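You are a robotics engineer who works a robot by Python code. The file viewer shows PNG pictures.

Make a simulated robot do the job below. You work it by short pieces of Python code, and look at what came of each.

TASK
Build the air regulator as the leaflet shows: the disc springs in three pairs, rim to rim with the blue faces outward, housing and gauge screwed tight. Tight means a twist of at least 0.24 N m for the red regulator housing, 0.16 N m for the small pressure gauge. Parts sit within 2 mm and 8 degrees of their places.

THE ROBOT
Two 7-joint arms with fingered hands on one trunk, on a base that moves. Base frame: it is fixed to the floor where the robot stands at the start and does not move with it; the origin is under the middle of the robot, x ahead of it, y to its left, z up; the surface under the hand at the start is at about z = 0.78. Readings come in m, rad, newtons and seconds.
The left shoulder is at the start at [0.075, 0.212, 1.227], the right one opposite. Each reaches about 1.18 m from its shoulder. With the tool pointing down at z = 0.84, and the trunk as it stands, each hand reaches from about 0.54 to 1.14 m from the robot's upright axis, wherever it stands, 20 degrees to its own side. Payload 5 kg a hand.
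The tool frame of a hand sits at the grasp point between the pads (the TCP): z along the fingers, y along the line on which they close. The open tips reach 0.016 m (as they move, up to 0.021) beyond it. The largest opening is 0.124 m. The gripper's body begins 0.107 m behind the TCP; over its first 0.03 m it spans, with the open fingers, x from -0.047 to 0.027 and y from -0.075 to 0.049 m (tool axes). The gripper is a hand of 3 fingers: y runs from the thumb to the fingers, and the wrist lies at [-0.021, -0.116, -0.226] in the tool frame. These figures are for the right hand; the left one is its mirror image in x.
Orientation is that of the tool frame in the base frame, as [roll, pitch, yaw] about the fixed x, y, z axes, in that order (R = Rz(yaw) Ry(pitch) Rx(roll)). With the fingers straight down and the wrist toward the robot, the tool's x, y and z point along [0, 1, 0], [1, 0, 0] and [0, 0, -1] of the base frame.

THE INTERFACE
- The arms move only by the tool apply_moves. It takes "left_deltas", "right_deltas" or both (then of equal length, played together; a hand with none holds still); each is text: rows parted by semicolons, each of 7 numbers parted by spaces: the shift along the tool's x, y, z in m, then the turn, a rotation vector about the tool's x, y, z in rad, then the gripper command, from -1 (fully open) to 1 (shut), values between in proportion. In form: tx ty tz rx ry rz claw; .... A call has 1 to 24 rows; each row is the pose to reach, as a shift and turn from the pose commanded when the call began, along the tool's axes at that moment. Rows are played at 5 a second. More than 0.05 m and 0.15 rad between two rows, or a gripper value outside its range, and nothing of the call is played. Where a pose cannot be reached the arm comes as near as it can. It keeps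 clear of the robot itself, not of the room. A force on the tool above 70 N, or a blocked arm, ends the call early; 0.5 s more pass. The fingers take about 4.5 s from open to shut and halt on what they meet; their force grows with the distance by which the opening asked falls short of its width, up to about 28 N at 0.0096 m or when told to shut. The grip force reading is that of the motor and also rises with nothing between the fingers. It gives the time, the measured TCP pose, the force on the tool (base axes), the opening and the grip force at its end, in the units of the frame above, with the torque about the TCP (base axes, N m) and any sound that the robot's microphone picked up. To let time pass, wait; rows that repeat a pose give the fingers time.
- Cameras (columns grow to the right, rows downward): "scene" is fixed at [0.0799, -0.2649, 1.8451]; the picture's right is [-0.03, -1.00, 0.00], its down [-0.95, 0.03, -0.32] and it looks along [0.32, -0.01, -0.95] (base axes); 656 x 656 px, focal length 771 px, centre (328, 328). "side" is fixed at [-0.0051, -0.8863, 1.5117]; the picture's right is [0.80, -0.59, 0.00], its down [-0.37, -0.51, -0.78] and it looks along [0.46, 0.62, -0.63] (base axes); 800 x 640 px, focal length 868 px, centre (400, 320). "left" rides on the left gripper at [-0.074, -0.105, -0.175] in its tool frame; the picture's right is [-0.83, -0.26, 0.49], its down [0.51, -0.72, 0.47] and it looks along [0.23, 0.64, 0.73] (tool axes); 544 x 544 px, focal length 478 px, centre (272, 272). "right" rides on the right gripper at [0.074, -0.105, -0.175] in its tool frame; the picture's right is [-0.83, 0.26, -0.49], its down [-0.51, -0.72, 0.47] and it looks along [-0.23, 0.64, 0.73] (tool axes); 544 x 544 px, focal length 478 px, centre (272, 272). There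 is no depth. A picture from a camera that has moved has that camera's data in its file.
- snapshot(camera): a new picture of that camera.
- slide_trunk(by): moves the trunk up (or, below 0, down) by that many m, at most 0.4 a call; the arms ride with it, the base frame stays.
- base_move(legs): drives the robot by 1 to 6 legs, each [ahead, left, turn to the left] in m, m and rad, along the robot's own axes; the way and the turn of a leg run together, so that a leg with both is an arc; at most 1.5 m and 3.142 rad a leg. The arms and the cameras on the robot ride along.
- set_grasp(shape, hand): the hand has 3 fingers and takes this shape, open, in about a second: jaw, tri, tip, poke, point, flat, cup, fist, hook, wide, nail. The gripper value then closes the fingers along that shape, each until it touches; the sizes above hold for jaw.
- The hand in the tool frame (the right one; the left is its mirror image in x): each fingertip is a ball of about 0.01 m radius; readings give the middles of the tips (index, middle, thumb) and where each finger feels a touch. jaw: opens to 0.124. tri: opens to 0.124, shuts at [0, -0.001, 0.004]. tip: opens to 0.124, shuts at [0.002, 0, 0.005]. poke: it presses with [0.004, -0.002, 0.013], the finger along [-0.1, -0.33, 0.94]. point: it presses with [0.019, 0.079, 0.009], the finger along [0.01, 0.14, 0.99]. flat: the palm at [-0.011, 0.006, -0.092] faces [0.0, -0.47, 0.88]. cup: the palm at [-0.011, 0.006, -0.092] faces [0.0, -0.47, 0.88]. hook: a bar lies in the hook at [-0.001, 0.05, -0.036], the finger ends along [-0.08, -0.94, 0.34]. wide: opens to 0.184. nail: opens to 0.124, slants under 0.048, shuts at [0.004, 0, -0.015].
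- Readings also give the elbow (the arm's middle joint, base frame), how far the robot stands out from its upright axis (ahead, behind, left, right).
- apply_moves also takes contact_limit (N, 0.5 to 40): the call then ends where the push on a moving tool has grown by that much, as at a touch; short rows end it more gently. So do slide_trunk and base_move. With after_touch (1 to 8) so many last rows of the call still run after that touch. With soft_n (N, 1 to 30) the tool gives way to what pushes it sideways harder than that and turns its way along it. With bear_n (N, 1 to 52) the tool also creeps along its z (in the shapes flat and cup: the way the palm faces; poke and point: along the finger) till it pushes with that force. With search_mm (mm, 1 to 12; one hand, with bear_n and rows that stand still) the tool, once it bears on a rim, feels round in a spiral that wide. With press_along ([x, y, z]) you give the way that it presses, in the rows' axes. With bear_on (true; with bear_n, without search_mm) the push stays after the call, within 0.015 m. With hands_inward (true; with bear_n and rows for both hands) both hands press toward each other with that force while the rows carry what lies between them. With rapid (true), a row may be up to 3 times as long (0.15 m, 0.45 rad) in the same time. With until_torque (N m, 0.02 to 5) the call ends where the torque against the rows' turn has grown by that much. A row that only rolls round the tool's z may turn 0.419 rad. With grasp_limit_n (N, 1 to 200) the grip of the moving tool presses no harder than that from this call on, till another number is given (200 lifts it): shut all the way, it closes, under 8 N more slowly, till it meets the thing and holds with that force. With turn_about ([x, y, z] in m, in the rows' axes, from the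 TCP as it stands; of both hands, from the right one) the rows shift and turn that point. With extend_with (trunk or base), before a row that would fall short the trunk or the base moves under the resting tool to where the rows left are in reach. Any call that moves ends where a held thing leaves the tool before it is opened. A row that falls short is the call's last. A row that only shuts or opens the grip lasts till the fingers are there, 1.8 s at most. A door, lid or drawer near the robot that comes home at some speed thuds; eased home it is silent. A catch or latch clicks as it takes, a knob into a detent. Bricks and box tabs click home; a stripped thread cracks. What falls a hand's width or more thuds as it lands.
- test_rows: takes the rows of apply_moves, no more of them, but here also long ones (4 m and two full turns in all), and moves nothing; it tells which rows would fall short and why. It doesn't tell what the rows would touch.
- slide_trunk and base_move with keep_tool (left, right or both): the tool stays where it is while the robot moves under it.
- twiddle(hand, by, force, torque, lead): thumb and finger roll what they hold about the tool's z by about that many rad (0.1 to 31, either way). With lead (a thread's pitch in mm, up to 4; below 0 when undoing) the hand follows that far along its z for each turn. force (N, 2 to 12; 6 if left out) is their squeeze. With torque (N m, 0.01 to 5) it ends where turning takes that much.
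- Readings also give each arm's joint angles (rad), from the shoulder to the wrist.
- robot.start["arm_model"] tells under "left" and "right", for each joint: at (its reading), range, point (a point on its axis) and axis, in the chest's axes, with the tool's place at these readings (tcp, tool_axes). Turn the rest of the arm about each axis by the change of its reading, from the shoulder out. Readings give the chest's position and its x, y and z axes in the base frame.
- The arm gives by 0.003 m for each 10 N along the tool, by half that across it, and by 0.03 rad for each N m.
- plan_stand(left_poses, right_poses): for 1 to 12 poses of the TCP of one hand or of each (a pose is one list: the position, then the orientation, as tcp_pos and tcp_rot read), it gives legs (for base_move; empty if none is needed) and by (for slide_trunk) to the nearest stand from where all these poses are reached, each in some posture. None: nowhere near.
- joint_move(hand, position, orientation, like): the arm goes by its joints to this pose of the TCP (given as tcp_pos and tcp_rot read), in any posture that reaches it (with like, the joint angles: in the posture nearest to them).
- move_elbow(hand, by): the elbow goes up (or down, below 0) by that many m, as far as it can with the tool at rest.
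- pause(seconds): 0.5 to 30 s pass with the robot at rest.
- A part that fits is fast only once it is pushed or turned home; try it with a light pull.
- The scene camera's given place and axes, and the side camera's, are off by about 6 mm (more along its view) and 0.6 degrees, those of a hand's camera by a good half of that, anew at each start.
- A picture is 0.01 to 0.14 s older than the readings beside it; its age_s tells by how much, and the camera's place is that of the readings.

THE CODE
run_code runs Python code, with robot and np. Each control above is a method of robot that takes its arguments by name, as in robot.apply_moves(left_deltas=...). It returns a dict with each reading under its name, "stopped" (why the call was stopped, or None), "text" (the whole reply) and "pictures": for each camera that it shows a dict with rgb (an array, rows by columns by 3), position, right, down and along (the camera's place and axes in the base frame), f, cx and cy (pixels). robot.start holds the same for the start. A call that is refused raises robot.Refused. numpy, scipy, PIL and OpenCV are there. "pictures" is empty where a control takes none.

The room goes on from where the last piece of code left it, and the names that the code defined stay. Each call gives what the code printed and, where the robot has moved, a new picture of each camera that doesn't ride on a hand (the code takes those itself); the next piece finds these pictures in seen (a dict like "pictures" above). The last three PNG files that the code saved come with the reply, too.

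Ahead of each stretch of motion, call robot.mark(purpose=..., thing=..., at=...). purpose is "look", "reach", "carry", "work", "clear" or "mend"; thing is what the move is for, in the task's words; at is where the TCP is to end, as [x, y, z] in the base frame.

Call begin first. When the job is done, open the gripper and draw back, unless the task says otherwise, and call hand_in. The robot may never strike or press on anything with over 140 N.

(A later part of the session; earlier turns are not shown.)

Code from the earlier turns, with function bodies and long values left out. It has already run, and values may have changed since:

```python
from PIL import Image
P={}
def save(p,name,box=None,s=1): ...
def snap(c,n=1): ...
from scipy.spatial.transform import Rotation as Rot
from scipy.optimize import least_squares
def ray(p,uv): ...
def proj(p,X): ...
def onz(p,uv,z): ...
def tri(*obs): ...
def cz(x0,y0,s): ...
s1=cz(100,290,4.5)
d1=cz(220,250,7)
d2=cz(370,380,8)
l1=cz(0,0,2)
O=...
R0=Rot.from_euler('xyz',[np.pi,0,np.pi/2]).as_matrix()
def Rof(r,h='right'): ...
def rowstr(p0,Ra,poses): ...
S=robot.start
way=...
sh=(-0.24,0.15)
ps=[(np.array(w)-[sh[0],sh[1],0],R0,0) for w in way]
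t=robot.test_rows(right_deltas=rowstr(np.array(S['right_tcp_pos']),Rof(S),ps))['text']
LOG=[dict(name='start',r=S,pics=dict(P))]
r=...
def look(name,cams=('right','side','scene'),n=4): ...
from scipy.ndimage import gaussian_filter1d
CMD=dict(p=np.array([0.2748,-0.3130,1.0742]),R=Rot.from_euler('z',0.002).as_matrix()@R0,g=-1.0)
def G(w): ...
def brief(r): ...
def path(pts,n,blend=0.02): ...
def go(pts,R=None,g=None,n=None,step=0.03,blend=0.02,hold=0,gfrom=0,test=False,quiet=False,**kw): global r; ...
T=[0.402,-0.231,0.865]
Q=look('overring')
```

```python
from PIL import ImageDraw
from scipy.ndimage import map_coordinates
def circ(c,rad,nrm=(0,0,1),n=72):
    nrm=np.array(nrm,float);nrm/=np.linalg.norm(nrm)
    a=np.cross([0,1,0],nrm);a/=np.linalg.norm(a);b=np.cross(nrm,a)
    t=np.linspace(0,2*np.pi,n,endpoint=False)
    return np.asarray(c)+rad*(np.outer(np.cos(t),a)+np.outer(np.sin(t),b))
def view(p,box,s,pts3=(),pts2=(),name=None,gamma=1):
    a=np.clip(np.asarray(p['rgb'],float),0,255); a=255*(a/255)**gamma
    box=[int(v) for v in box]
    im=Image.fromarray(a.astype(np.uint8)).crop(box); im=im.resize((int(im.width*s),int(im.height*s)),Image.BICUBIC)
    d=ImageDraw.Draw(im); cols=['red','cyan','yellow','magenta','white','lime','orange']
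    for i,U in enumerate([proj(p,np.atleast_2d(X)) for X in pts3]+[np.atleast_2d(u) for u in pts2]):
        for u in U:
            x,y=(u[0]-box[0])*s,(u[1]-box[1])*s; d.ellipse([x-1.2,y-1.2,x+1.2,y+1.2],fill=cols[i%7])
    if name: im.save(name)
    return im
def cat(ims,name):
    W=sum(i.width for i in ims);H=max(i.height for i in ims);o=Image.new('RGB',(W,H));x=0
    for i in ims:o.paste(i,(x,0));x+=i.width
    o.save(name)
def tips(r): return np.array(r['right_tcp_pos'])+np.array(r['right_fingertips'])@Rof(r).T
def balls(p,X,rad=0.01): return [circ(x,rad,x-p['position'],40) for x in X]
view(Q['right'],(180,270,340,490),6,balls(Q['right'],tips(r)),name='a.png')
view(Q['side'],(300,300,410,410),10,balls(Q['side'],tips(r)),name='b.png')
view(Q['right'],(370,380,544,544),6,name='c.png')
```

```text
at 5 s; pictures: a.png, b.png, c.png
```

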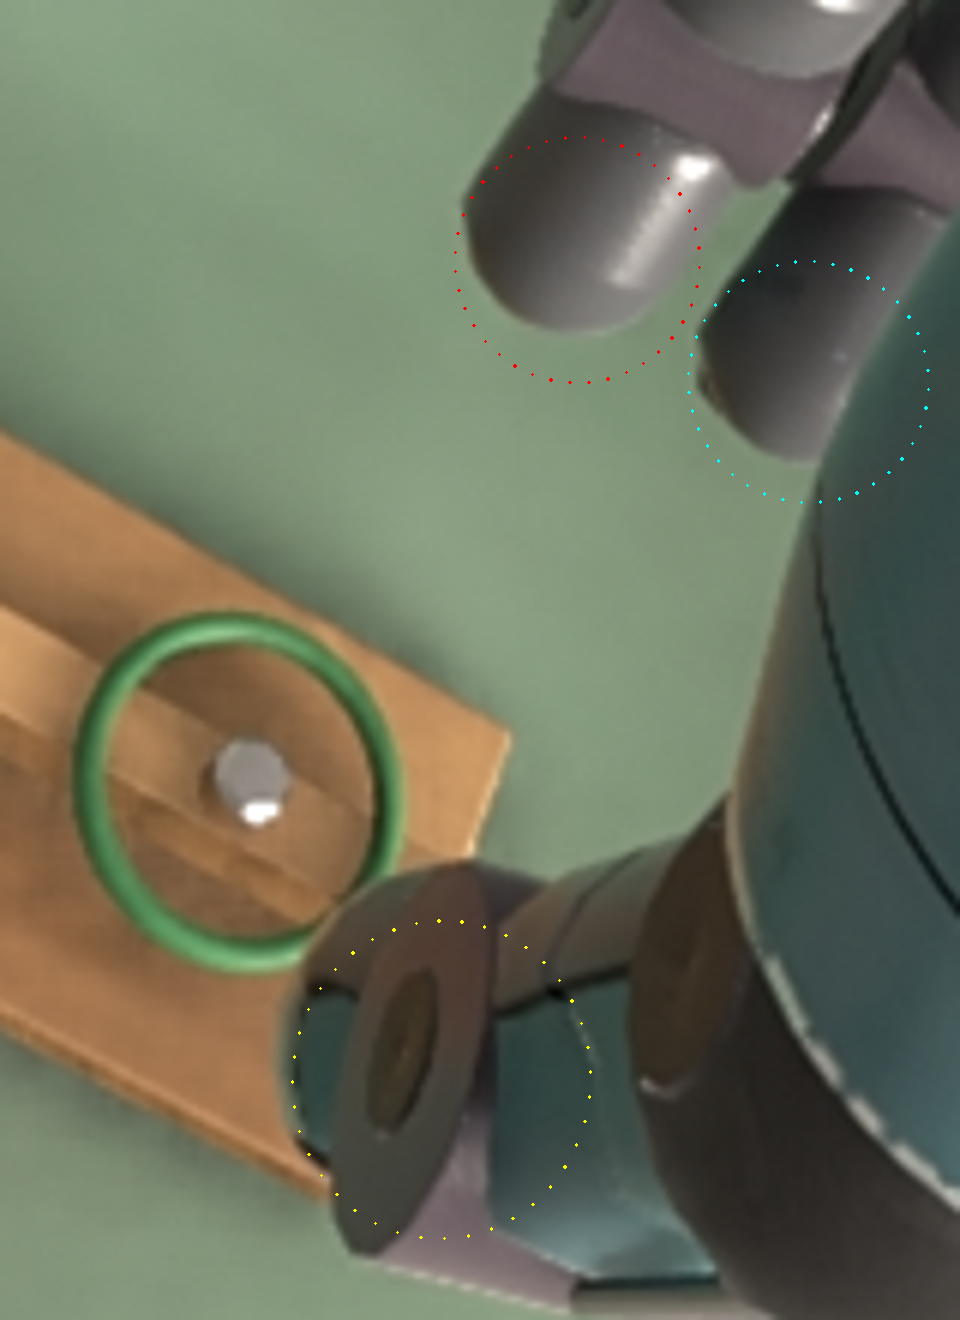

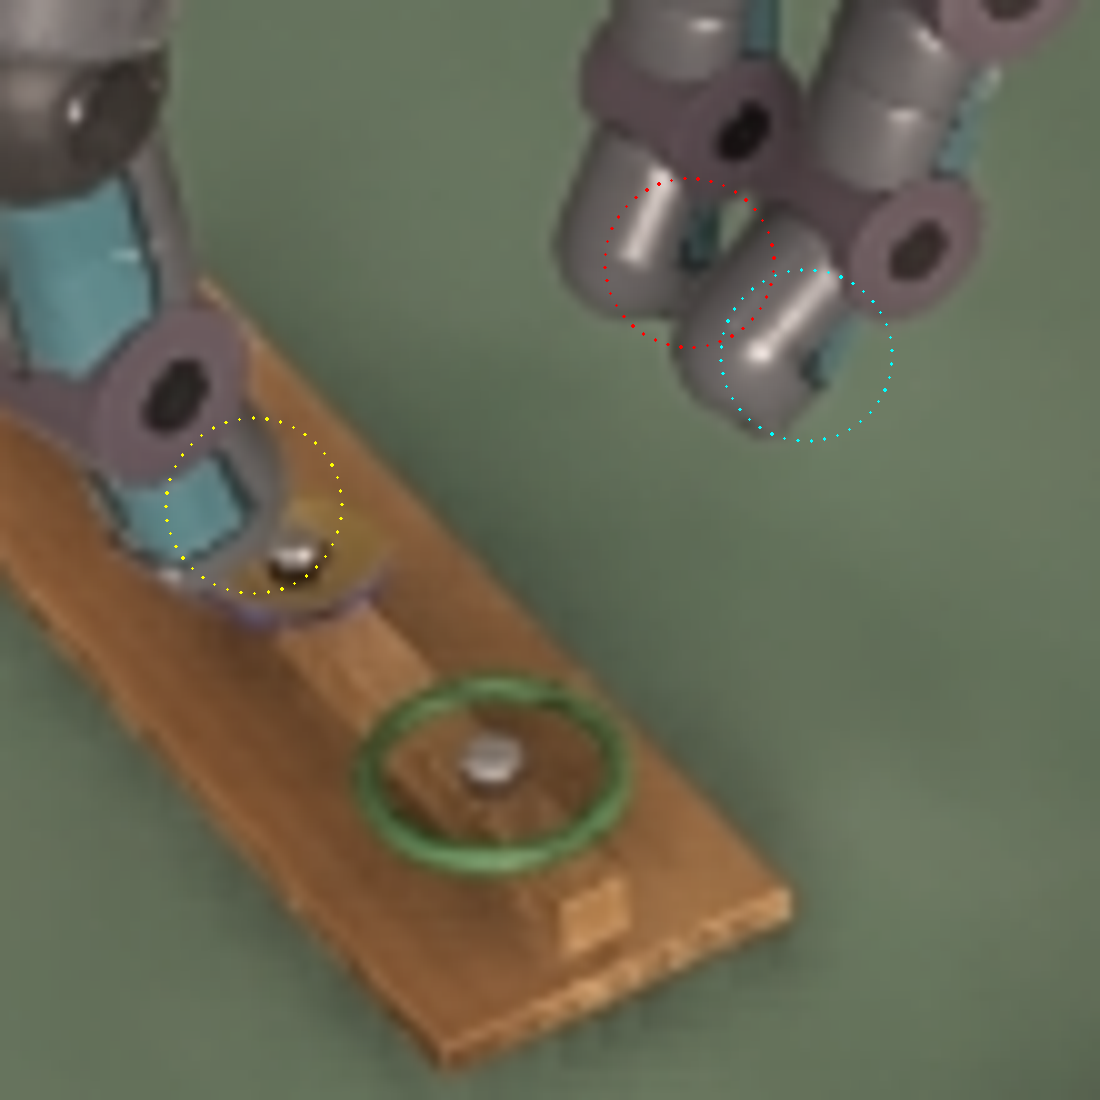

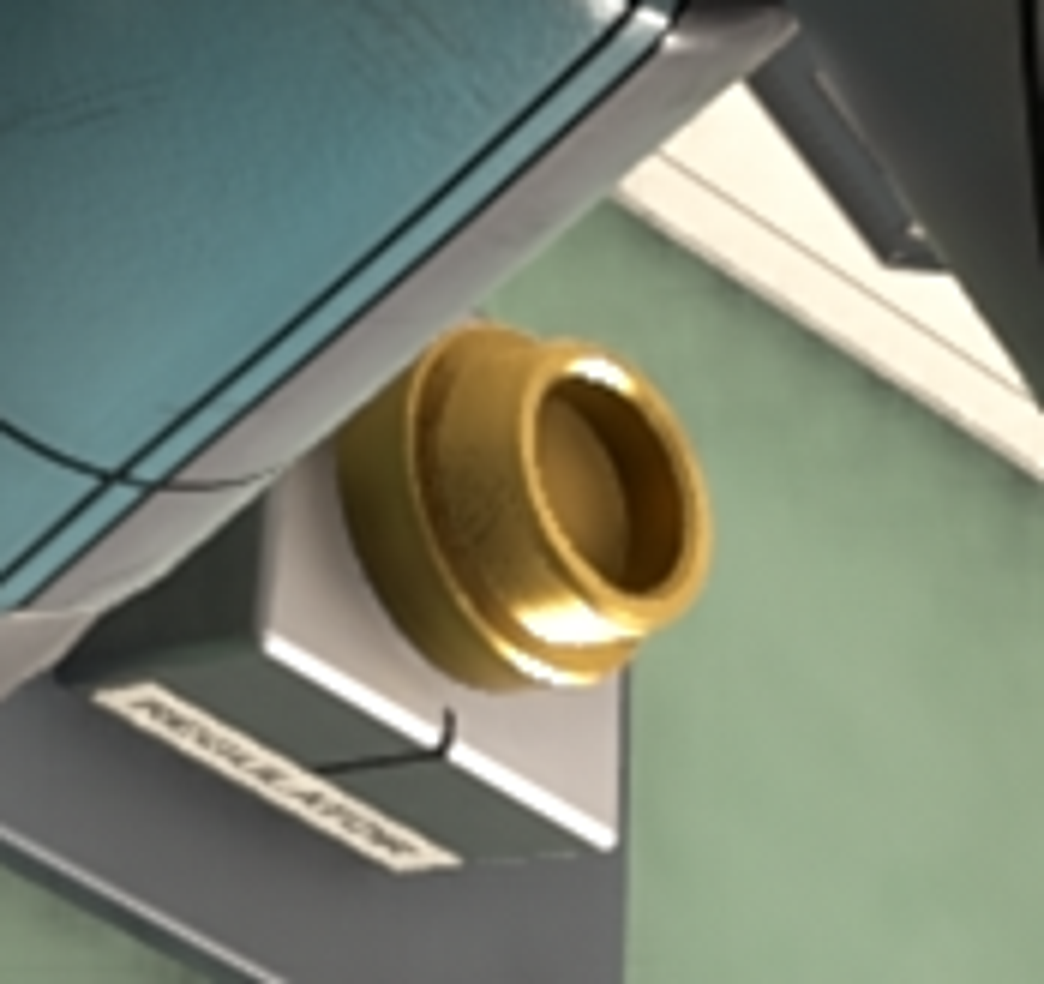

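```python
def samp(img,U):
    return np.stack([map_coordinates(img[...,k],[U[...,1]-0.5,U[...,0]-0.5],order=1,mode='nearest') for k in range(img.shape[2])],-1)
def edges(p,C3,w=3,mode='edge',fn=None):
    U=proj(p,C3); T_=np.roll(U,-1,0)-np.roll(U,1,0); N=np.stack([T_[:,1],-T_[:,0]],1); N/=np.linalg.norm(N,axis=1)[:,None]
    if ((U-U.mean(0))*N).sum()<0:N=-N
    t=np.arange(-w-2,w+2.01,0.1); V=samp(np.asarray(p['rgb'],float),U[:,None]+N[:,None]*t[None,:,None])
    if mode=='edge': sc=np.linalg.norm(gaussian_filter1d(V,5,axis=1,order=1),axis=2)
    elif mode=='ridge': sc=gaussian_filter1d(fn(V),8,axis=1)
    else: sc=-gaussian_filter1d(fn(V),5,axis=1,order=1)
    sc[:,np.abs(t)>w]=-1e9; k=sc.argmax(1)
    return U+N*t[k][:,None],sc.max(1),(np.abs(t[k])<w-0.15)
def backz(p,U,z):
    d=p['along']+np.outer(U[:,0]-p['cx'],p['right'])/p['f']+np.outer(U[:,1]-p['cy'],p['down'])/p['f']
    return p['position']+d*((z-p['position'][2])/d[:,2])[:,None]
def cfit(p,uv,z,rad,w=3,mode='edge',fn=None,fix=False,keep=None):
    c=onz(p,uv,z)
    for ww in (w,min(w,2),1.5):
        E,s,ok=edges(p,circ(c,rad),ww,mode,fn)
        if keep is not None: ok&=keep(E)
        X=backz(p,E[ok],z)
        f=lambda q:(np.linalg.norm(X[:,:2]-q[:2],axis=1)-(rad if fix else q[2]))*1000
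        q=least_squares(f,[c[0],c[1],rad],loss='cauchy',f_scale=0.2,x_scale=1e-3).x; c=np.array([q[0],q[1],z]); rad=rad if fix else q[2]
    return c,rad,E[ok],np.median(np.abs(f(q)))
green=lambda V:(V[...,1]-0.5*(V[...,0]+V[...,2]))/(V.sum(-1)+30)
V={'scene':P['scene'],'side':P['side'],'r0':P['right'],'l0':P['left'],'r1':LOG[1]['pics']['right'],'l1':LOG[1]['pics']['left'],'r2':LOG[2]['pics']['right']}
OBS=[]
b1=cz(160,290,8);c1=cz(0,220,8);a2=cz(180,270,6);c2=cz(370,380,6);sb=cz(300,300,10)
init={'d3':{'scene':s1(504,250),'side':d1(556,521)},'d0':{'scene':s1(145,250),'side':d1(273,218)},'d4':{'scene':s1(624,250),'side':d1(659,632),'r1':c1(250,346),'r2':l1(165,647)},
'd5':{'scene':s1(744,247),'side':d1(764,738),'r1':c1(533,503),'r2':l1(293,718)},'d1':{'scene':s1(263,247),'side':d1(364,308)},'d2':{'scene':s1(383,247),'side':d1(459,408)},
'ring':{'scene':s1(892,250),'side':d1(904,892),'r1':c1(867,705),'r2':a2(238,792)},'neck':{'scene':s1(1350,131),'side':d2(537,267),'r1':b1(741,431),'r2':c2(612,486)}}
ims=[]
for k,d in init.items():
    for v,uv in d.items():
        kw=dict(z=0.799,rad=0.0114)
        if k=='ring':kw=dict(z=0.799,rad=0.0154,mode='ridge',fn=green)
        if k=='neck':kw=dict(z=0.84,rad=0.0102)
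        c,rad,E,res=cfit(V[v],uv,w=2,**kw); u=proj(V[v],c); print(k,v,u.round(2),(u-uv).round(2),round(rad*1000,2),round(res,2))
        OBS.append((v,k,u,0.3 if k in('ring','neck','d4') else 0.5))
        if k in('ring','neck','d4','d5'): h=35 if v=='r2' else 17.5; ims.append(view(V[v],(u[0]-h,u[1]-h,u[0]+h,u[1]+h),175/h,pts2=[E]))
o=Image.new('RGB',(1400,1400))
for i,im in enumerate(ims):o.paste(im,(350*(i%4),350*(i//4)))
o.save('a.png')
cat([view(V['scene'],(325,75,385,135),8),view(V['side'],(535,145,595,205),8),view(V['r0'],(60,45,120,115),8),view(V['r1'],(320,35,380,95),8)],'b.png')
cat([view(V['scene'],(325,245,385,305),8),view(V['side'],(435,345,495,405),8),view(V['r1'],(180,240,240,300),8),view(V['scene'],(590,245,650,305),8)],'c.png')
```

```text
d3 scene [212.16 345.56] [0.16 0.01] 11.41 0.13
d3 side [299.64 324.45] [0.21 0.02] 11.73 0.32
d0 scene [132.36 345.35] [ 0.14 -0.21] 11.56 0.15
d0 side [259.14 280.99] [ 0.14 -0.16] 11.5 0.3
d4 scene [238.78 345.66] [0.11 0.1 ] 11.42 0.12
d4 side [314.15 340.11] [ 0.01 -0.17] 11.68 0.28
d4 r1 [ 31.38 262.93] [ 0.13 -0.32] 11.38 0.15
d4 r2 [ 83.05 323.27] [ 0.55 -0.23] 11.38 0.09
d5 scene [265.34 345.59] [0.01 0.71] 11.51 0.17
d5 side [329.23 355.79] [0.09 0.36] 11.35 0.39
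d5 r1 [ 66.71 283.19] [0.09 0.32] 11.17 0.16
d5 r2 [147.39 358.59] [ 0.89 -0.41] 11.43 0.06
d1 scene [158.97 345.33] [0.52 0.44] 11.46 0.19
d1 side [271.86 294.07] [-0.14  0.07] 11.55 0.26
d2 scene [185.52 345.39] [0.41 0.5 ] 11.51 0.18
d2 side [285.46 308.58] [-0.12  0.29] 11.49 0.43
ring scene [298.26 345.64] [0.03 0.08] 14.94 0.13
ring side [349.45 377.31] [ 0.31 -0.12] 14.99 0.07
ring r1 [108.61 307.69] [ 0.23 -0.44] 14.97 0.09
ring r2 [220.13 400.56] [ 0.46 -1.44] 14.95 0.08
neck scene [399.96 319.5 ] [-0.04  0.39] 11.7 0.28
neck side [437.17 413.48] [0.05 0.1 ] 10.12 0.17
neck r1 [251.67 344.13] [-0.95  0.25] 10.62 0.2
neck r2 [471.68 460.24] [-0.32 -0.76] 10.0 0.09
at 5 s; pictures: a.png, b.png, c.png
```

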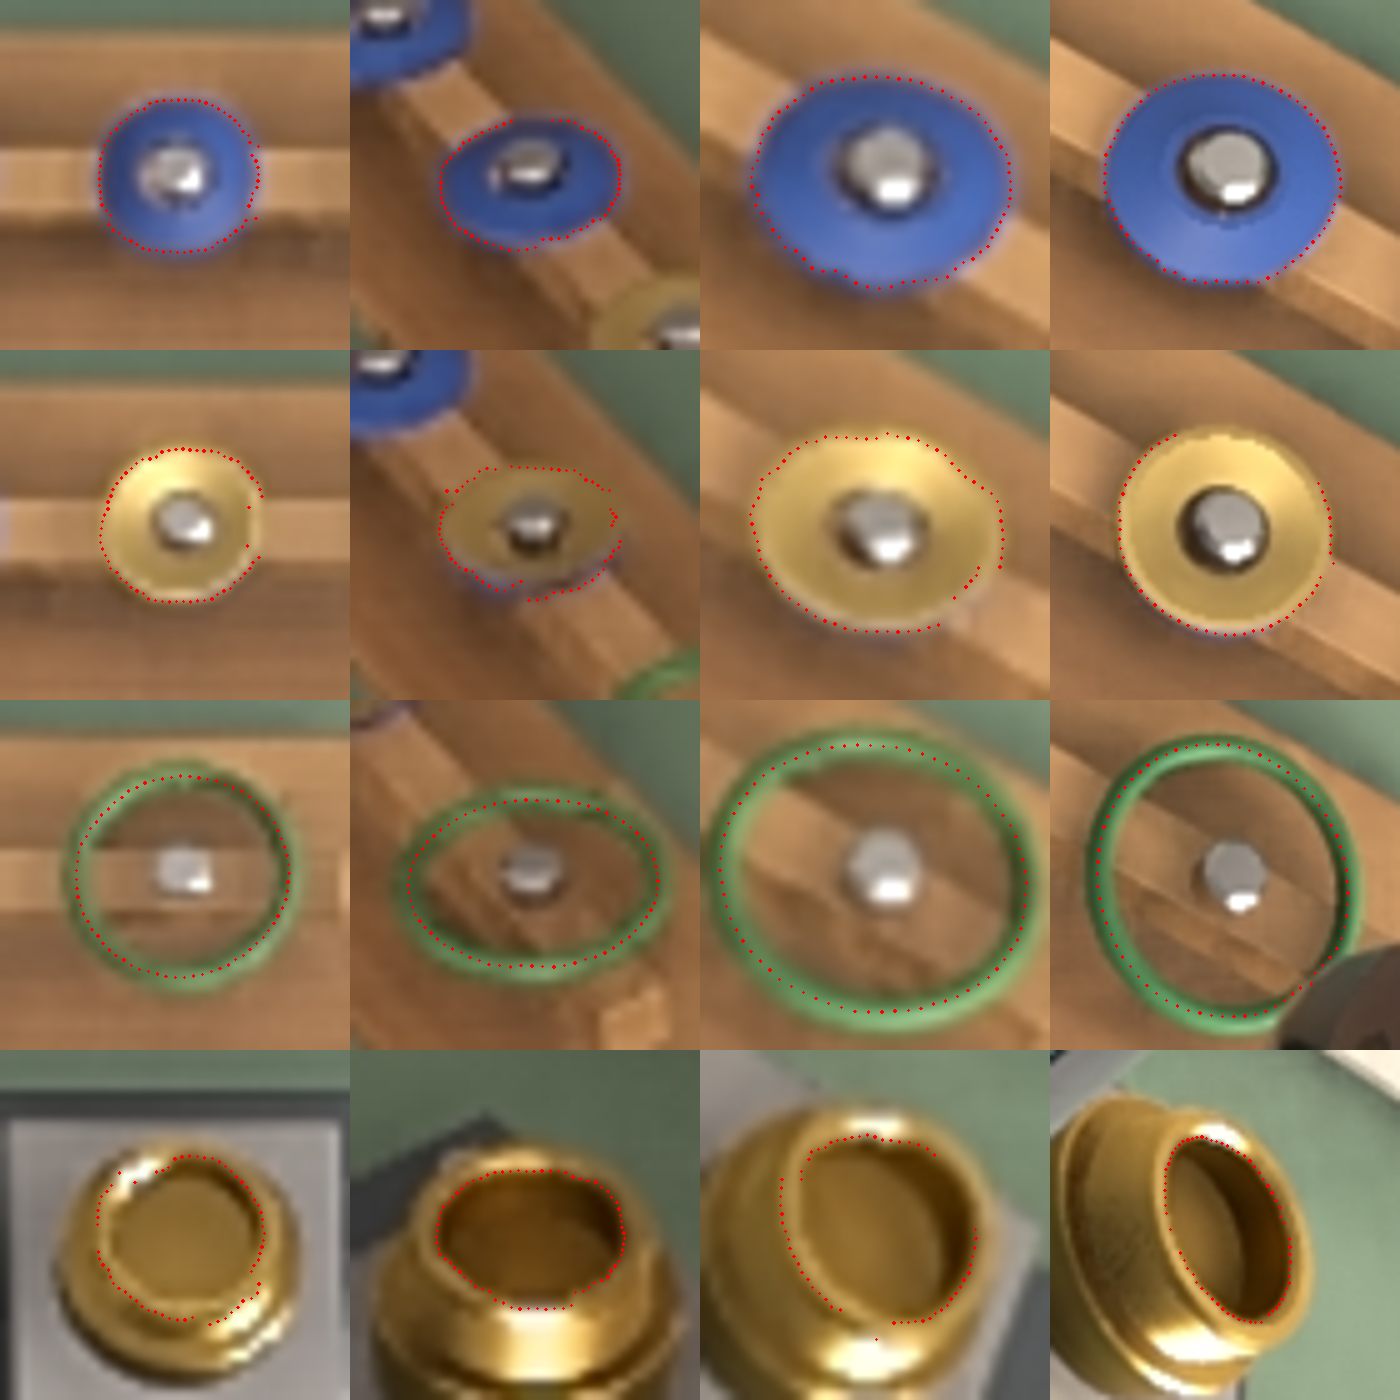

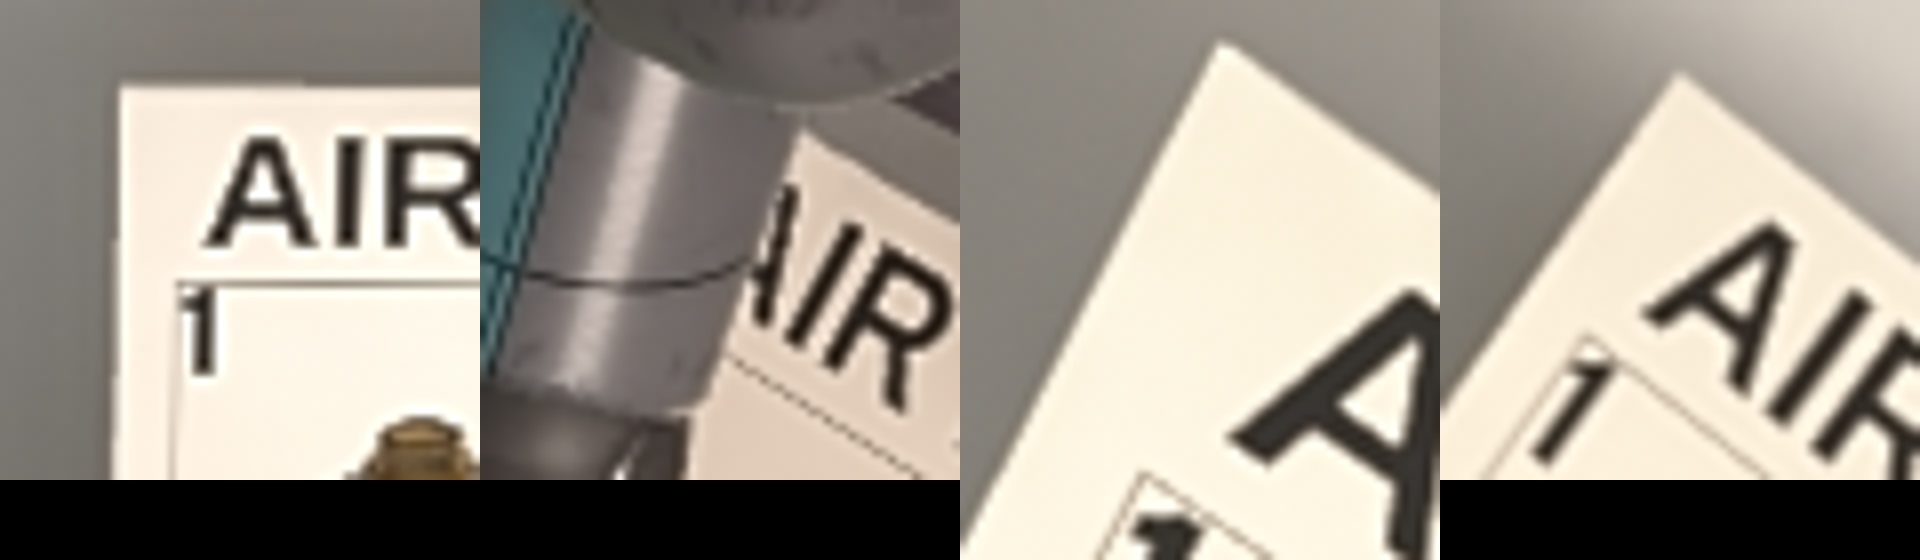

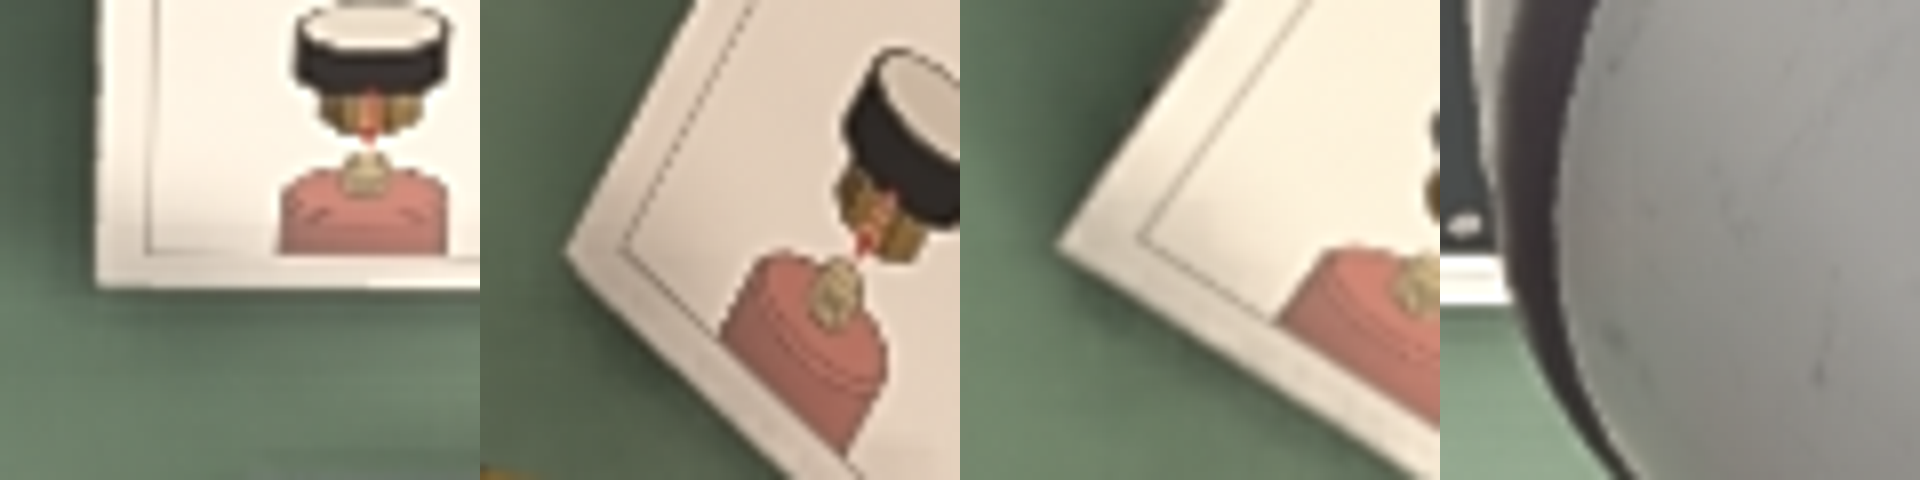

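```python
import cv2
OBS=[o for o in OBS if not(o[1]=='neck' and o[0] in('scene','r1'))]
OBS+=[('scene','neck',np.array([400,319.3]),0.5),('r1','neck',np.array([252.2,344.0]),0.6)]
def add(k,sg=0.6,**d):
    for v,uv in d.items(): OBS.append((v,k,np.array(uv,float),sg))
add('LTL',scene=(325+120/8,75+86/8),side=(535+(803-480)/8,145+127/8) if 0 else (561.5,154.5),r0=(60+(1221-960)/8,45+38/8),r1=(320+(1679-1440)/8,35+70/8),sg=0.8)
add('LBL',scene=(325+147/8,245+253/8),side=(435+(624-480)/8,345+248/8),r1=(180+(1137-960)/8,240+237/8),sg=0.4)
add('scFL',scene=O['scFL'][0],side=O['scFL'][1],r1=b1(174,552))
add('scFR',scene=O['scFR'][0],side=O['scFR'][1],r1=b1(810,921))
add('scBR',scene=O['scBR'][0],side=O['scBR'][1],r1=b1(935,551),r0=l1(87,1046))
add('blkFR',scene=O['blkFR'][0],side=O['blkFR'][1],r1=b1(762,709),r2=c2(611,842),sg=0.8)
add('blkFL',scene=O['blkFL'][0],side=O['blkFL'][1],r1=b1(468,535),r2=c2(266,642),sg=0.8)
add('trayBR',scene=O['trayBR'][0],side=O['trayBR'][1],r1=c1(1128,706),r2=a2(512,735))
add('trayFR',scene=O['trayFR'][0],side=O['trayFR'][1],r1=c1(938,997),sg=0.8)
add('housetip',scene=O['housetip'][0],side=O['housetip'][1],l0=l1(863,798),l1=l1(908,286),r1=l1(46,73),sg=1)
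add('gauge',scene=O['gauge'][0],side=O['gauge'][1],l0=l1(632,823),l1=l1(716,374))
add('stemtop',scene=O['stemtop'][0],side=O['stemtop'][1])
# leaflet matches
A=tri((V['scene'],(343.4,276.6)),(V['side'],(453,376)))[0];B=tri((V['scene'],(340,85.75)),(V['side'],(561.5,154.5)))[0]
ex=np.array([-0.03,-0.9995,0]);ey=B-A;ey-=ex*(ey@ex);ey/=np.linalg.norm(ey)
gx,gy=np.meshgrid(np.arange(-0.03,0.48,0.0005),np.arange(-0.03,0.33,0.0005));GP=A+gx[...,None]*ex+gy[...,None]*ey
VV=dict(V);VV['scene']=Q['scene'];VV['side']=Q['side']
def rect(p):
    U=proj(p,GP); return cv2.GaussianBlur(samp(np.asarray(p['rgb'],float),U).mean(-1).astype(np.float32),(0,0),1.6)
RE={v:rect(VV[v]) for v in('scene','side','r0','r1','r2')}
cnt={}
for i in range(80,660,55):
  for j in range(80,940,55):
    t=RE['side'][i-35:i+36,j-35:j+36];us=proj(VV['side'],GP[i,j])
    if t.std()<20 or us[0]>775: continue
    got=[]
    for v in('scene','r0','r1','r2'):
        u=proj(VV[v],GP[i,j])
        if u.min()<20 or u.max()>2*VV[v]['cx']-20: continue
        m=cv2.matchTemplate(RE[v][i-60:i+61,j-60:j+61],t,cv2.TM_CCOEFF_NORMED);a,b=np.unravel_index(m.argmax(),m.shape)
        if m.max()<0.95 or min(a,b)<1 or a>m.shape[0]-2 or b>m.shape[1]-2: continue
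        da=0.5*(m[a-1,b]-m[a+1,b])/(m[a-1,b]-2*m[a,b]+m[a+1,b]);db=0.5*(m[a,b-1]-m[a,b+1])/(m[a,b-1]-2*m[a,b]+m[a,b+1])
        got.append((v,'L%d_%d'%(i,j),proj(VV[v],GP[i,j]+0.0005*((a+da-25)*ey+(b+db-25)*ex)),0.5));cnt[v]=cnt.get(v,0)+1
    if got: OBS+=got+[('side','L%d_%d'%(i,j),us,0.5)]
print(cnt)
def Mcam(p):
    u,_,vt=np.linalg.svd(np.stack([p['right'],p['down'],p['along']],1));return u@vt
def mk(p,pos,M): q=dict(p);q.update(position=pos,right=M[:,0],down=M[:,1],along=M[:,2]);return q
MN={'right':(np.array([0.0738,-0.1048,-0.1747]),Mcam(dict(right=[-0.8305,0.2615,-0.4918],down=[-0.5062,-0.7225,0.471],along=[-0.2322,0.6401,0.7323])))}
MN['left']=(MN['right'][0]*[-1,1,1],Mcam(dict(right=[-0.8305,-0.2615,0.4918],down=[0.5062,-0.7225,0.471],along=[0.2322,0.6401,0.7323])))
def toolfromcam(p,h='right'):
    R=Mcam(p)@MN[h][1].T; return p['position']-R@MN[h][0],R
for e in LOG: t,R=toolfromcam(e['pics']['right']); print(t,e['r']['right_tcp_pos'],Rot.from_matrix(R@R0.T).as_rotvec(),Rot.from_matrix(Rof(e['r'])@R0.T).as_rotvec())
TOBS=[] # (view, toolview, point in tool, uv, sigma)
ft=np.array(LOG[2]['r']['right_fingertips'])
TOBS+=[('r2','r2',ft[0],a2(580,216),1.5),('r2','r2',ft[1],a2(812,345),2),('side','r2',ft[0],sb(637,240),1),('side','r2',ft[1],sb(755,348),1),('side','r2',ft[2],sb(200,497),1.5)]
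rv2=lambda v:Rot.from_rotvec(v).as_matrix()
def BA():
    global CAL,PT,TP,CV
    hv=[v for v in V if v not in('scene','side')];names=sorted({o[1] for o in OBS})
    X0=np.array([tri(*[(V[o[0]],o[2]) for o in OBS if o[1]==k])[0] for k in names])
    T0={v:toolfromcam(V[v],'right' if v[0]=='r' else 'left') for v in hv}
    grp={v:([names.index(o[1]) for o in OBS if o[0]==v],np.array([o[2] for o in OBS if o[0]==v]),np.array([o[3] for o in OBS if o[0]==v])) for v in V}
    M0={v:Mcam(V[v]) for v in('scene','side')}
    def un(x):
        c={k:x[6*i:6*i+6] for i,k in enumerate(['scene','side','right','left']+hv)};X=X0+x[6*len(c):].reshape(-1,3)
        cv={v:mk(V[v],V[v]['position']+c[v][:3],rv2(c[v][3:])@M0[v]) for v in M0};tp={}
        for v in hv:
            h='right' if v[0]=='r' else 'left';t=T0[v][0]+c[v][:3];R=rv2(c[v][3:])@T0[v][1];tp[v]=(t,R)
            cv[v]=mk(V[v],t+R@(MN[h][0]+c[h][:3]),R@rv2(c[h][3:])@MN[h][1])
        return c,X,cv,tp
    def f(x):
        c,X,cv,tp=un(x);o=[]
        for v,(ix,U,sg) in grp.items():
            if len(ix): e=((proj(cv[v],X[ix])-U)/sg[:,None]).ravel();o.append(e/(1+(e/2.5)**2)**0.25)
        for v,tv,pt,uv,sg in TOBS:o.append((proj(cv[v],tp[tv][0]+tp[tv][1]@pt)-uv)/sg)
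        for k in c:
            a,b=(0.005,0.007) if k in M0 else (0.0025,0.004) if k in('right','left') else (0.0008,0.0015)
            o+=[c[k][:3]/a,c[k][3:]/b]
        z=lambda k:X[names.index(k),2]
        o.append(np.array([z('d0')-z('d4'),z('d1')-z('d5'),z('scFL')-z('scFR'),z('scBR')-z('scFR')])/0.0003)
        return np.concatenate(o)
    s=least_squares(f,np.zeros(6*(4+len(hv))+X0.size),x_scale=1e-3,max_nfev=15)
    CAL,X,CV,TP=un(s.x);PT=dict(zip(names,X));print('cost',s.cost,len(s.fun)-len(s.x))
    for k in CAL:print(k,CAL[k])
    for k in names:
        if k[0]!='L':print(k,PT[k],[(o[0],(proj(CV[o[0]],PT[k])-o[2]).round(1).tolist()) for o in OBS if o[1]==k])
    print([(proj(CV[v],TP[tv][0]+TP[tv][1]@pt)-uv).round(1) for v,tv,pt,uv,sg in TOBS])
BA();print(TP['r2'][0])
```

```text
{'scene': 113, 'r1': 28, 'r0': 61}
[ 0.515  -0.4657  1.0717] [0.513, -0.4642, 1.0728] [-0.0004 -0.0011  0.0005] [ 0.001  -0.0006  0.0012]
[ 0.2744 -0.3125  1.0745] [0.2749, -0.3132, 1.0755] [-0.0025 -0.0039  0.0016] [-0.004  -0.0056  0.0012]
[ 0.4055 -0.2341  0.8634] [0.4044, -0.2345, 0.8631] [-0.0018  0.0022  0.0023] [-0.001   0.0016  0.0022]
cost 25.91350403492778 377
scene [ 0.0009 -0.0016 -0.0017  0.0009 -0.0034 -0.0061]
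side [ 0.0014 -0.0013 -0.0008 -0.003  -0.0036 -0.0022]
right [ 0.0002 -0.0017 -0.0005  0.0032 -0.0016  0.0028]
left [ 0.0024 -0.0005  0.0009  0.0022  0.0039  0.0009]
r0 [-0.0004  0.0006  0.0003  0.0005  0.0008  0.0001]
l0 [ 0.0002  0.0003  0.0002  0.0003 -0.0003 -0.    ]
r1 [ 0.0003 -0.0009  0.0001 -0.0009 -0.0004 -0.0007]
l1 [-0.0003 -0.     -0.0003  0.0001  0.0005 -0.0002]
r2 [ 0.0001  0.0001 -0.0003  0.0002 -0.      0.0002]
blkFL [ 0.4059 -0.3547  0.8196] [('scene', [0.4, -0.0]), ('side', [-0.2, -0.1]), ('r1', [-0.1, 0.1]), ('r2', [-0.0, -0.1])]
blkFR [ 0.4046 -0.4008  0.819 ] [('scene', [-0.2, -0.4]), ('side', [-0.2, 0.4]), ('r1', [-0.2, -0.1]), ('r2', [0.2, -0.0])]
d0 [0.4181 0.0012 0.7949] [('scene', [-0.0, 0.0]), ('side', [0.0, 0.0])]
d1 [ 0.4163 -0.0369  0.7963] [('scene', [-0.1, -0.0]), ('side', [0.0, 0.1])]
d2 [ 0.4149 -0.0748  0.7963] [('scene', [0.0, -0.1]), ('side', [-0.0, 0.0])]
d3 [ 0.4138 -0.1124  0.7946] [('scene', [0.0, -0.0]), ('side', [-0.0, 0.0])]
d4 [ 0.4121 -0.1504  0.7949] [('scene', [0.0, -0.0]), ('side', [0.0, -0.1]), ('r1', [0.0, 0.2]), ('r2', [-0.0, -0.0])]
d5 [ 0.4105 -0.1882  0.7963] [('scene', [-0.0, -0.1]), ('side', [0.1, -0.2]), ('r1', [0.1, -0.1]), ('r2', [-0.1, 0.2])]
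gauge [0.6896 0.1146 0.8057] [('scene', [0.1, 0.3]), ('side', [-0.0, -0.0]), ('l0', [-0.2, -0.1]), ('l1', [0.2, 0.0])]
housetip [0.6391 0.0038 0.835 ] [('scene', [-0.0, -0.2]), ('side', [-0.1, -0.1]), ('l0', [0.0, 0.2]), ('l1', [0.0, 0.5]), ('r1', [0.6, -0.2])]
neck [ 0.4282 -0.3785  0.839 ] [('side', [-0.2, -0.0]), ('r2', [-0.1, 0.0]), ('scene', [0.7, -0.1]), ('r1', [0.4, -0.5])]
ring [ 0.4091 -0.2349  0.7952] [('scene', [-0.1, -0.1]), ('side', [-0.0, 0.1]), ('r1', [-0.0, -0.0]), ('r2', [0.1, 0.0])]
scBR [ 0.4577 -0.4303  0.7896] [('scene', [-0.3, -0.1]), ('side', [-0.0, -0.2]), ('r1', [-0.1, -0.1]), ('r0', [0.2, 0.3])]
scFL [ 0.3997 -0.3263  0.7896] [('scene', [0.0, -0.1]), ('side', [-0.0, -0.0]), ('r1', [-0.0, 0.1])]
scFR [ 0.3956 -0.4284  0.7896] [('scene', [-0.1, -0.1]), ('side', [0.1, 0.1]), ('r1', [-0.1, 0.1])]
stemtop [ 0.5211 -0.0256  0.8185] [('scene', [0.0, -0.0]), ('side', [-0.0, 0.0])]
trayBR [ 0.4323 -0.2638  0.7844] [('scene', [0.0, 0.2]), ('side', [0.2, -0.1]), ('r1', [-0.2, 0.1]), ('r2', [0.1, -0.1])]
trayFR [ 0.3832 -0.2614  0.7849] [('scene', [-0.3, -0.3]), ('side', [-0.5, 0.4]), ('r1', [0.4, -0.1])]
[array([-0.1,  0.8]), array([-0.6, -0.6]), array([0. , 0.8]), array([-0.1, -0.8]), array([ 0.1, -0.8])]
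[ 0.4056 -0.234   0.8631]
at 5 s; pictures: none, as the robot has not moved
```

```python
CMD['p']=np.array([0.4052,-0.2342,0.8631]);CMD['R']=rv2([-0.001,0.0015,0.002])@R0
def cal(Q):
    o={}
    for c,p in Q.items():
        if c in('scene','side'): o[c]=mk(p,CV[c]['position'],Mcam(CV[c]))
        else:
            t,R=toolfromcam(p,c);o[c]=mk(p,t+R@(MN[c][0]+CAL[c][:3]),R@rv2(CAL[c][3:])@MN[c][1]);o[c]['tool']=(t,R)
    return o
def around(p,X,m,px=800,**kw):
    u=proj(p,X);h=int(round(m*p['f']/((np.asarray(X)-p['position'])@p['along'])));u=np.round(u).astype(int)
    box=(u[0]-h,u[1]-h,u[0]+h,u[1]+h);s=px/(2*h);print('box',[int(b) for b in box[:2]],'scale',round(s,4))
    return view(p,box,s,**kw)
def two(C,X,m=0.045,pts3=(),name='a.png',px=850,**kw): cat([around(C[c],X,m,px,pts3=pts3,**kw) for c in('right','side')],name)
T=[0.4086,-0.2314,0.8000]
robot.mark(purpose='reach',thing='green O-ring',at=T)
go([[0.4086,-0.2314,0.83],T],R=R0,n=8,contact_limit=4)
C=cal(look('atring'));print(C['right']['tool'][0])
two(C,PT['ring'],pts3=[circ(PT['ring'],0.015),tips(r)])
```

```text
clock: 8.2
right_tcp_pos: [0.4073, -0.2307, 0.7998]
right_tcp_rot: [-3.141, 0.001, 1.573]
right_ft_force: [-0.2, -0.6, -0.4]
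right_moment: [-0.01, -0.02, 0.02]
right_gripper_width: 0.0466
right_gripper_force: 0.0
right_shape: jaw
right_fingertips: [[0.0078, 0.0323, 0.0053], [-0.0149, 0.0331, 0.0047], [-0.0005, -0.0341, 0.0032]]
right_joint angles: [-0.555, 2.021, 0.428, 2.068, 0.559, -0.628, 1.532]
right_elbow: [0.0465, -0.4891, 1.3105]
right joints allow a turn about the tool's z of: [2.094, -6.283]
chest position: [-0.1809, 0.1491, 1.2367]
cmd [ 0.4086 -0.2314  0.8   ] meas-cmd [-0.0013  0.0007 -0.0002]
[ 0.4096 -0.2312  0.8002]
box [180, 275] scale 4.2929
box [312, 340] scale 11.4865
at 8 s; pictures: scene, side, a.png
```

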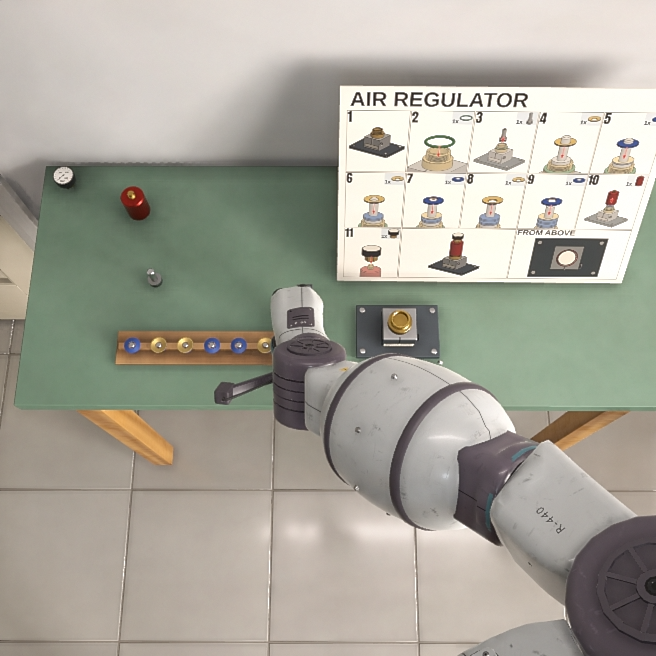

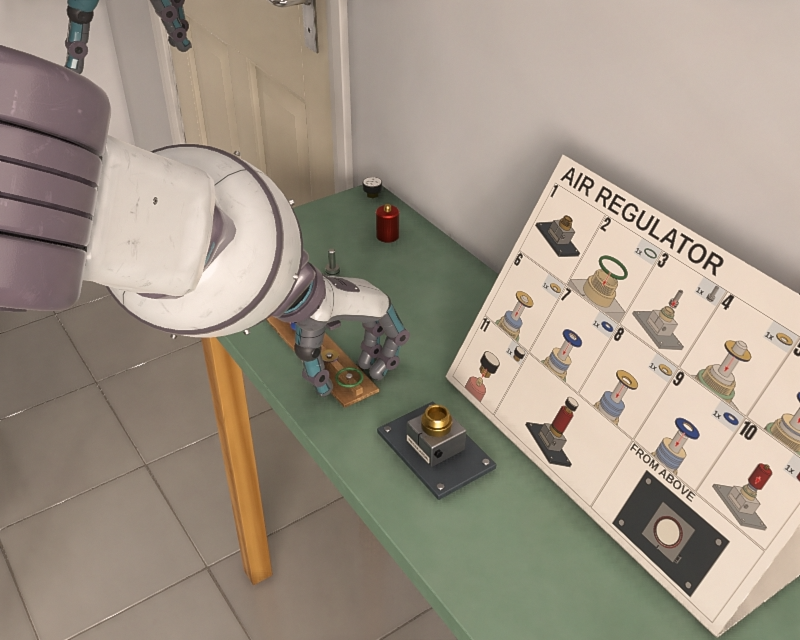

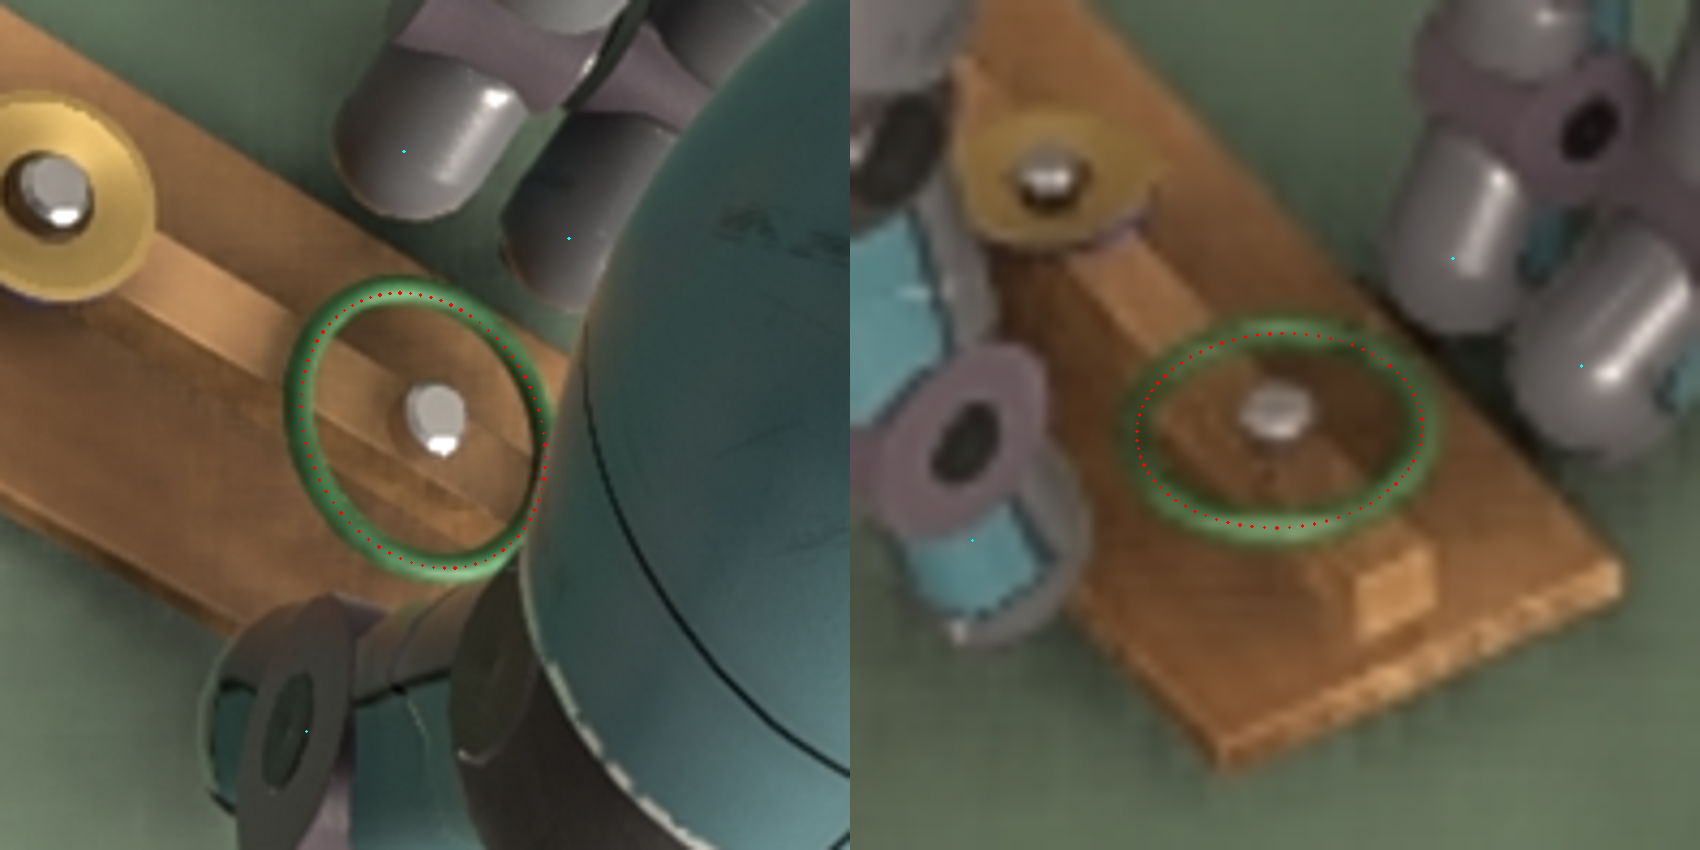

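```python
def grip(g,n=2,**kw):
    global r
    r=robot.apply_moves(right_deltas='; '.join(['0 0 0 0 0 0 %.4f'%g]*n),**kw);CMD['g']=g;brief(r);return r
grip(1,2,grasp_limit_n=6)
C=cal(look('ringgrip'));print(C['right']['tool'][0])
two(C,PT['ring'],pts3=[circ(PT['ring'],0.015),tips(r)])
```

```text
clock: 10.1
right_tcp_pos: [0.409, -0.2319, 0.8008]
right_tcp_rot: [3.137, 0.0, 1.571]
right_ft_force: [4.6, 0.5, -0.6]
right_mean force: [1.81, -0.03, 0.27]
right_moment: [0.0, -0.06, -0.03]
right_gripper_width: 0.0276
right_gripper_force: 5.7
right_shape: jaw
right_fingertips: [[0.0076, 0.024, 0.0052], [-0.0153, 0.0217, 0.0049], [0.0013, -0.0241, 0.0029]]
right_touch: [[0.0121, 0.0235, 0.0148], [-0.0106, 0.0148, 0.0046], [-0.0012, -0.0157, 0.0056]]
right_joint angles: [-0.559, 2.018, 0.431, 2.07, 0.552, -0.634, 1.539]
right_elbow: [0.0421, -0.4872, 1.3083]
right joints allow a turn about the tool's z of: [2.094, -6.283]
chest position: [-0.1805, 0.1491, 1.2366]
[ 0.41   -0.2314  0.8006]
box [179, 276] scale 4.2929
box [312, 340] scale 11.4865
at 10 s; pictures: scene, side, a.png
```

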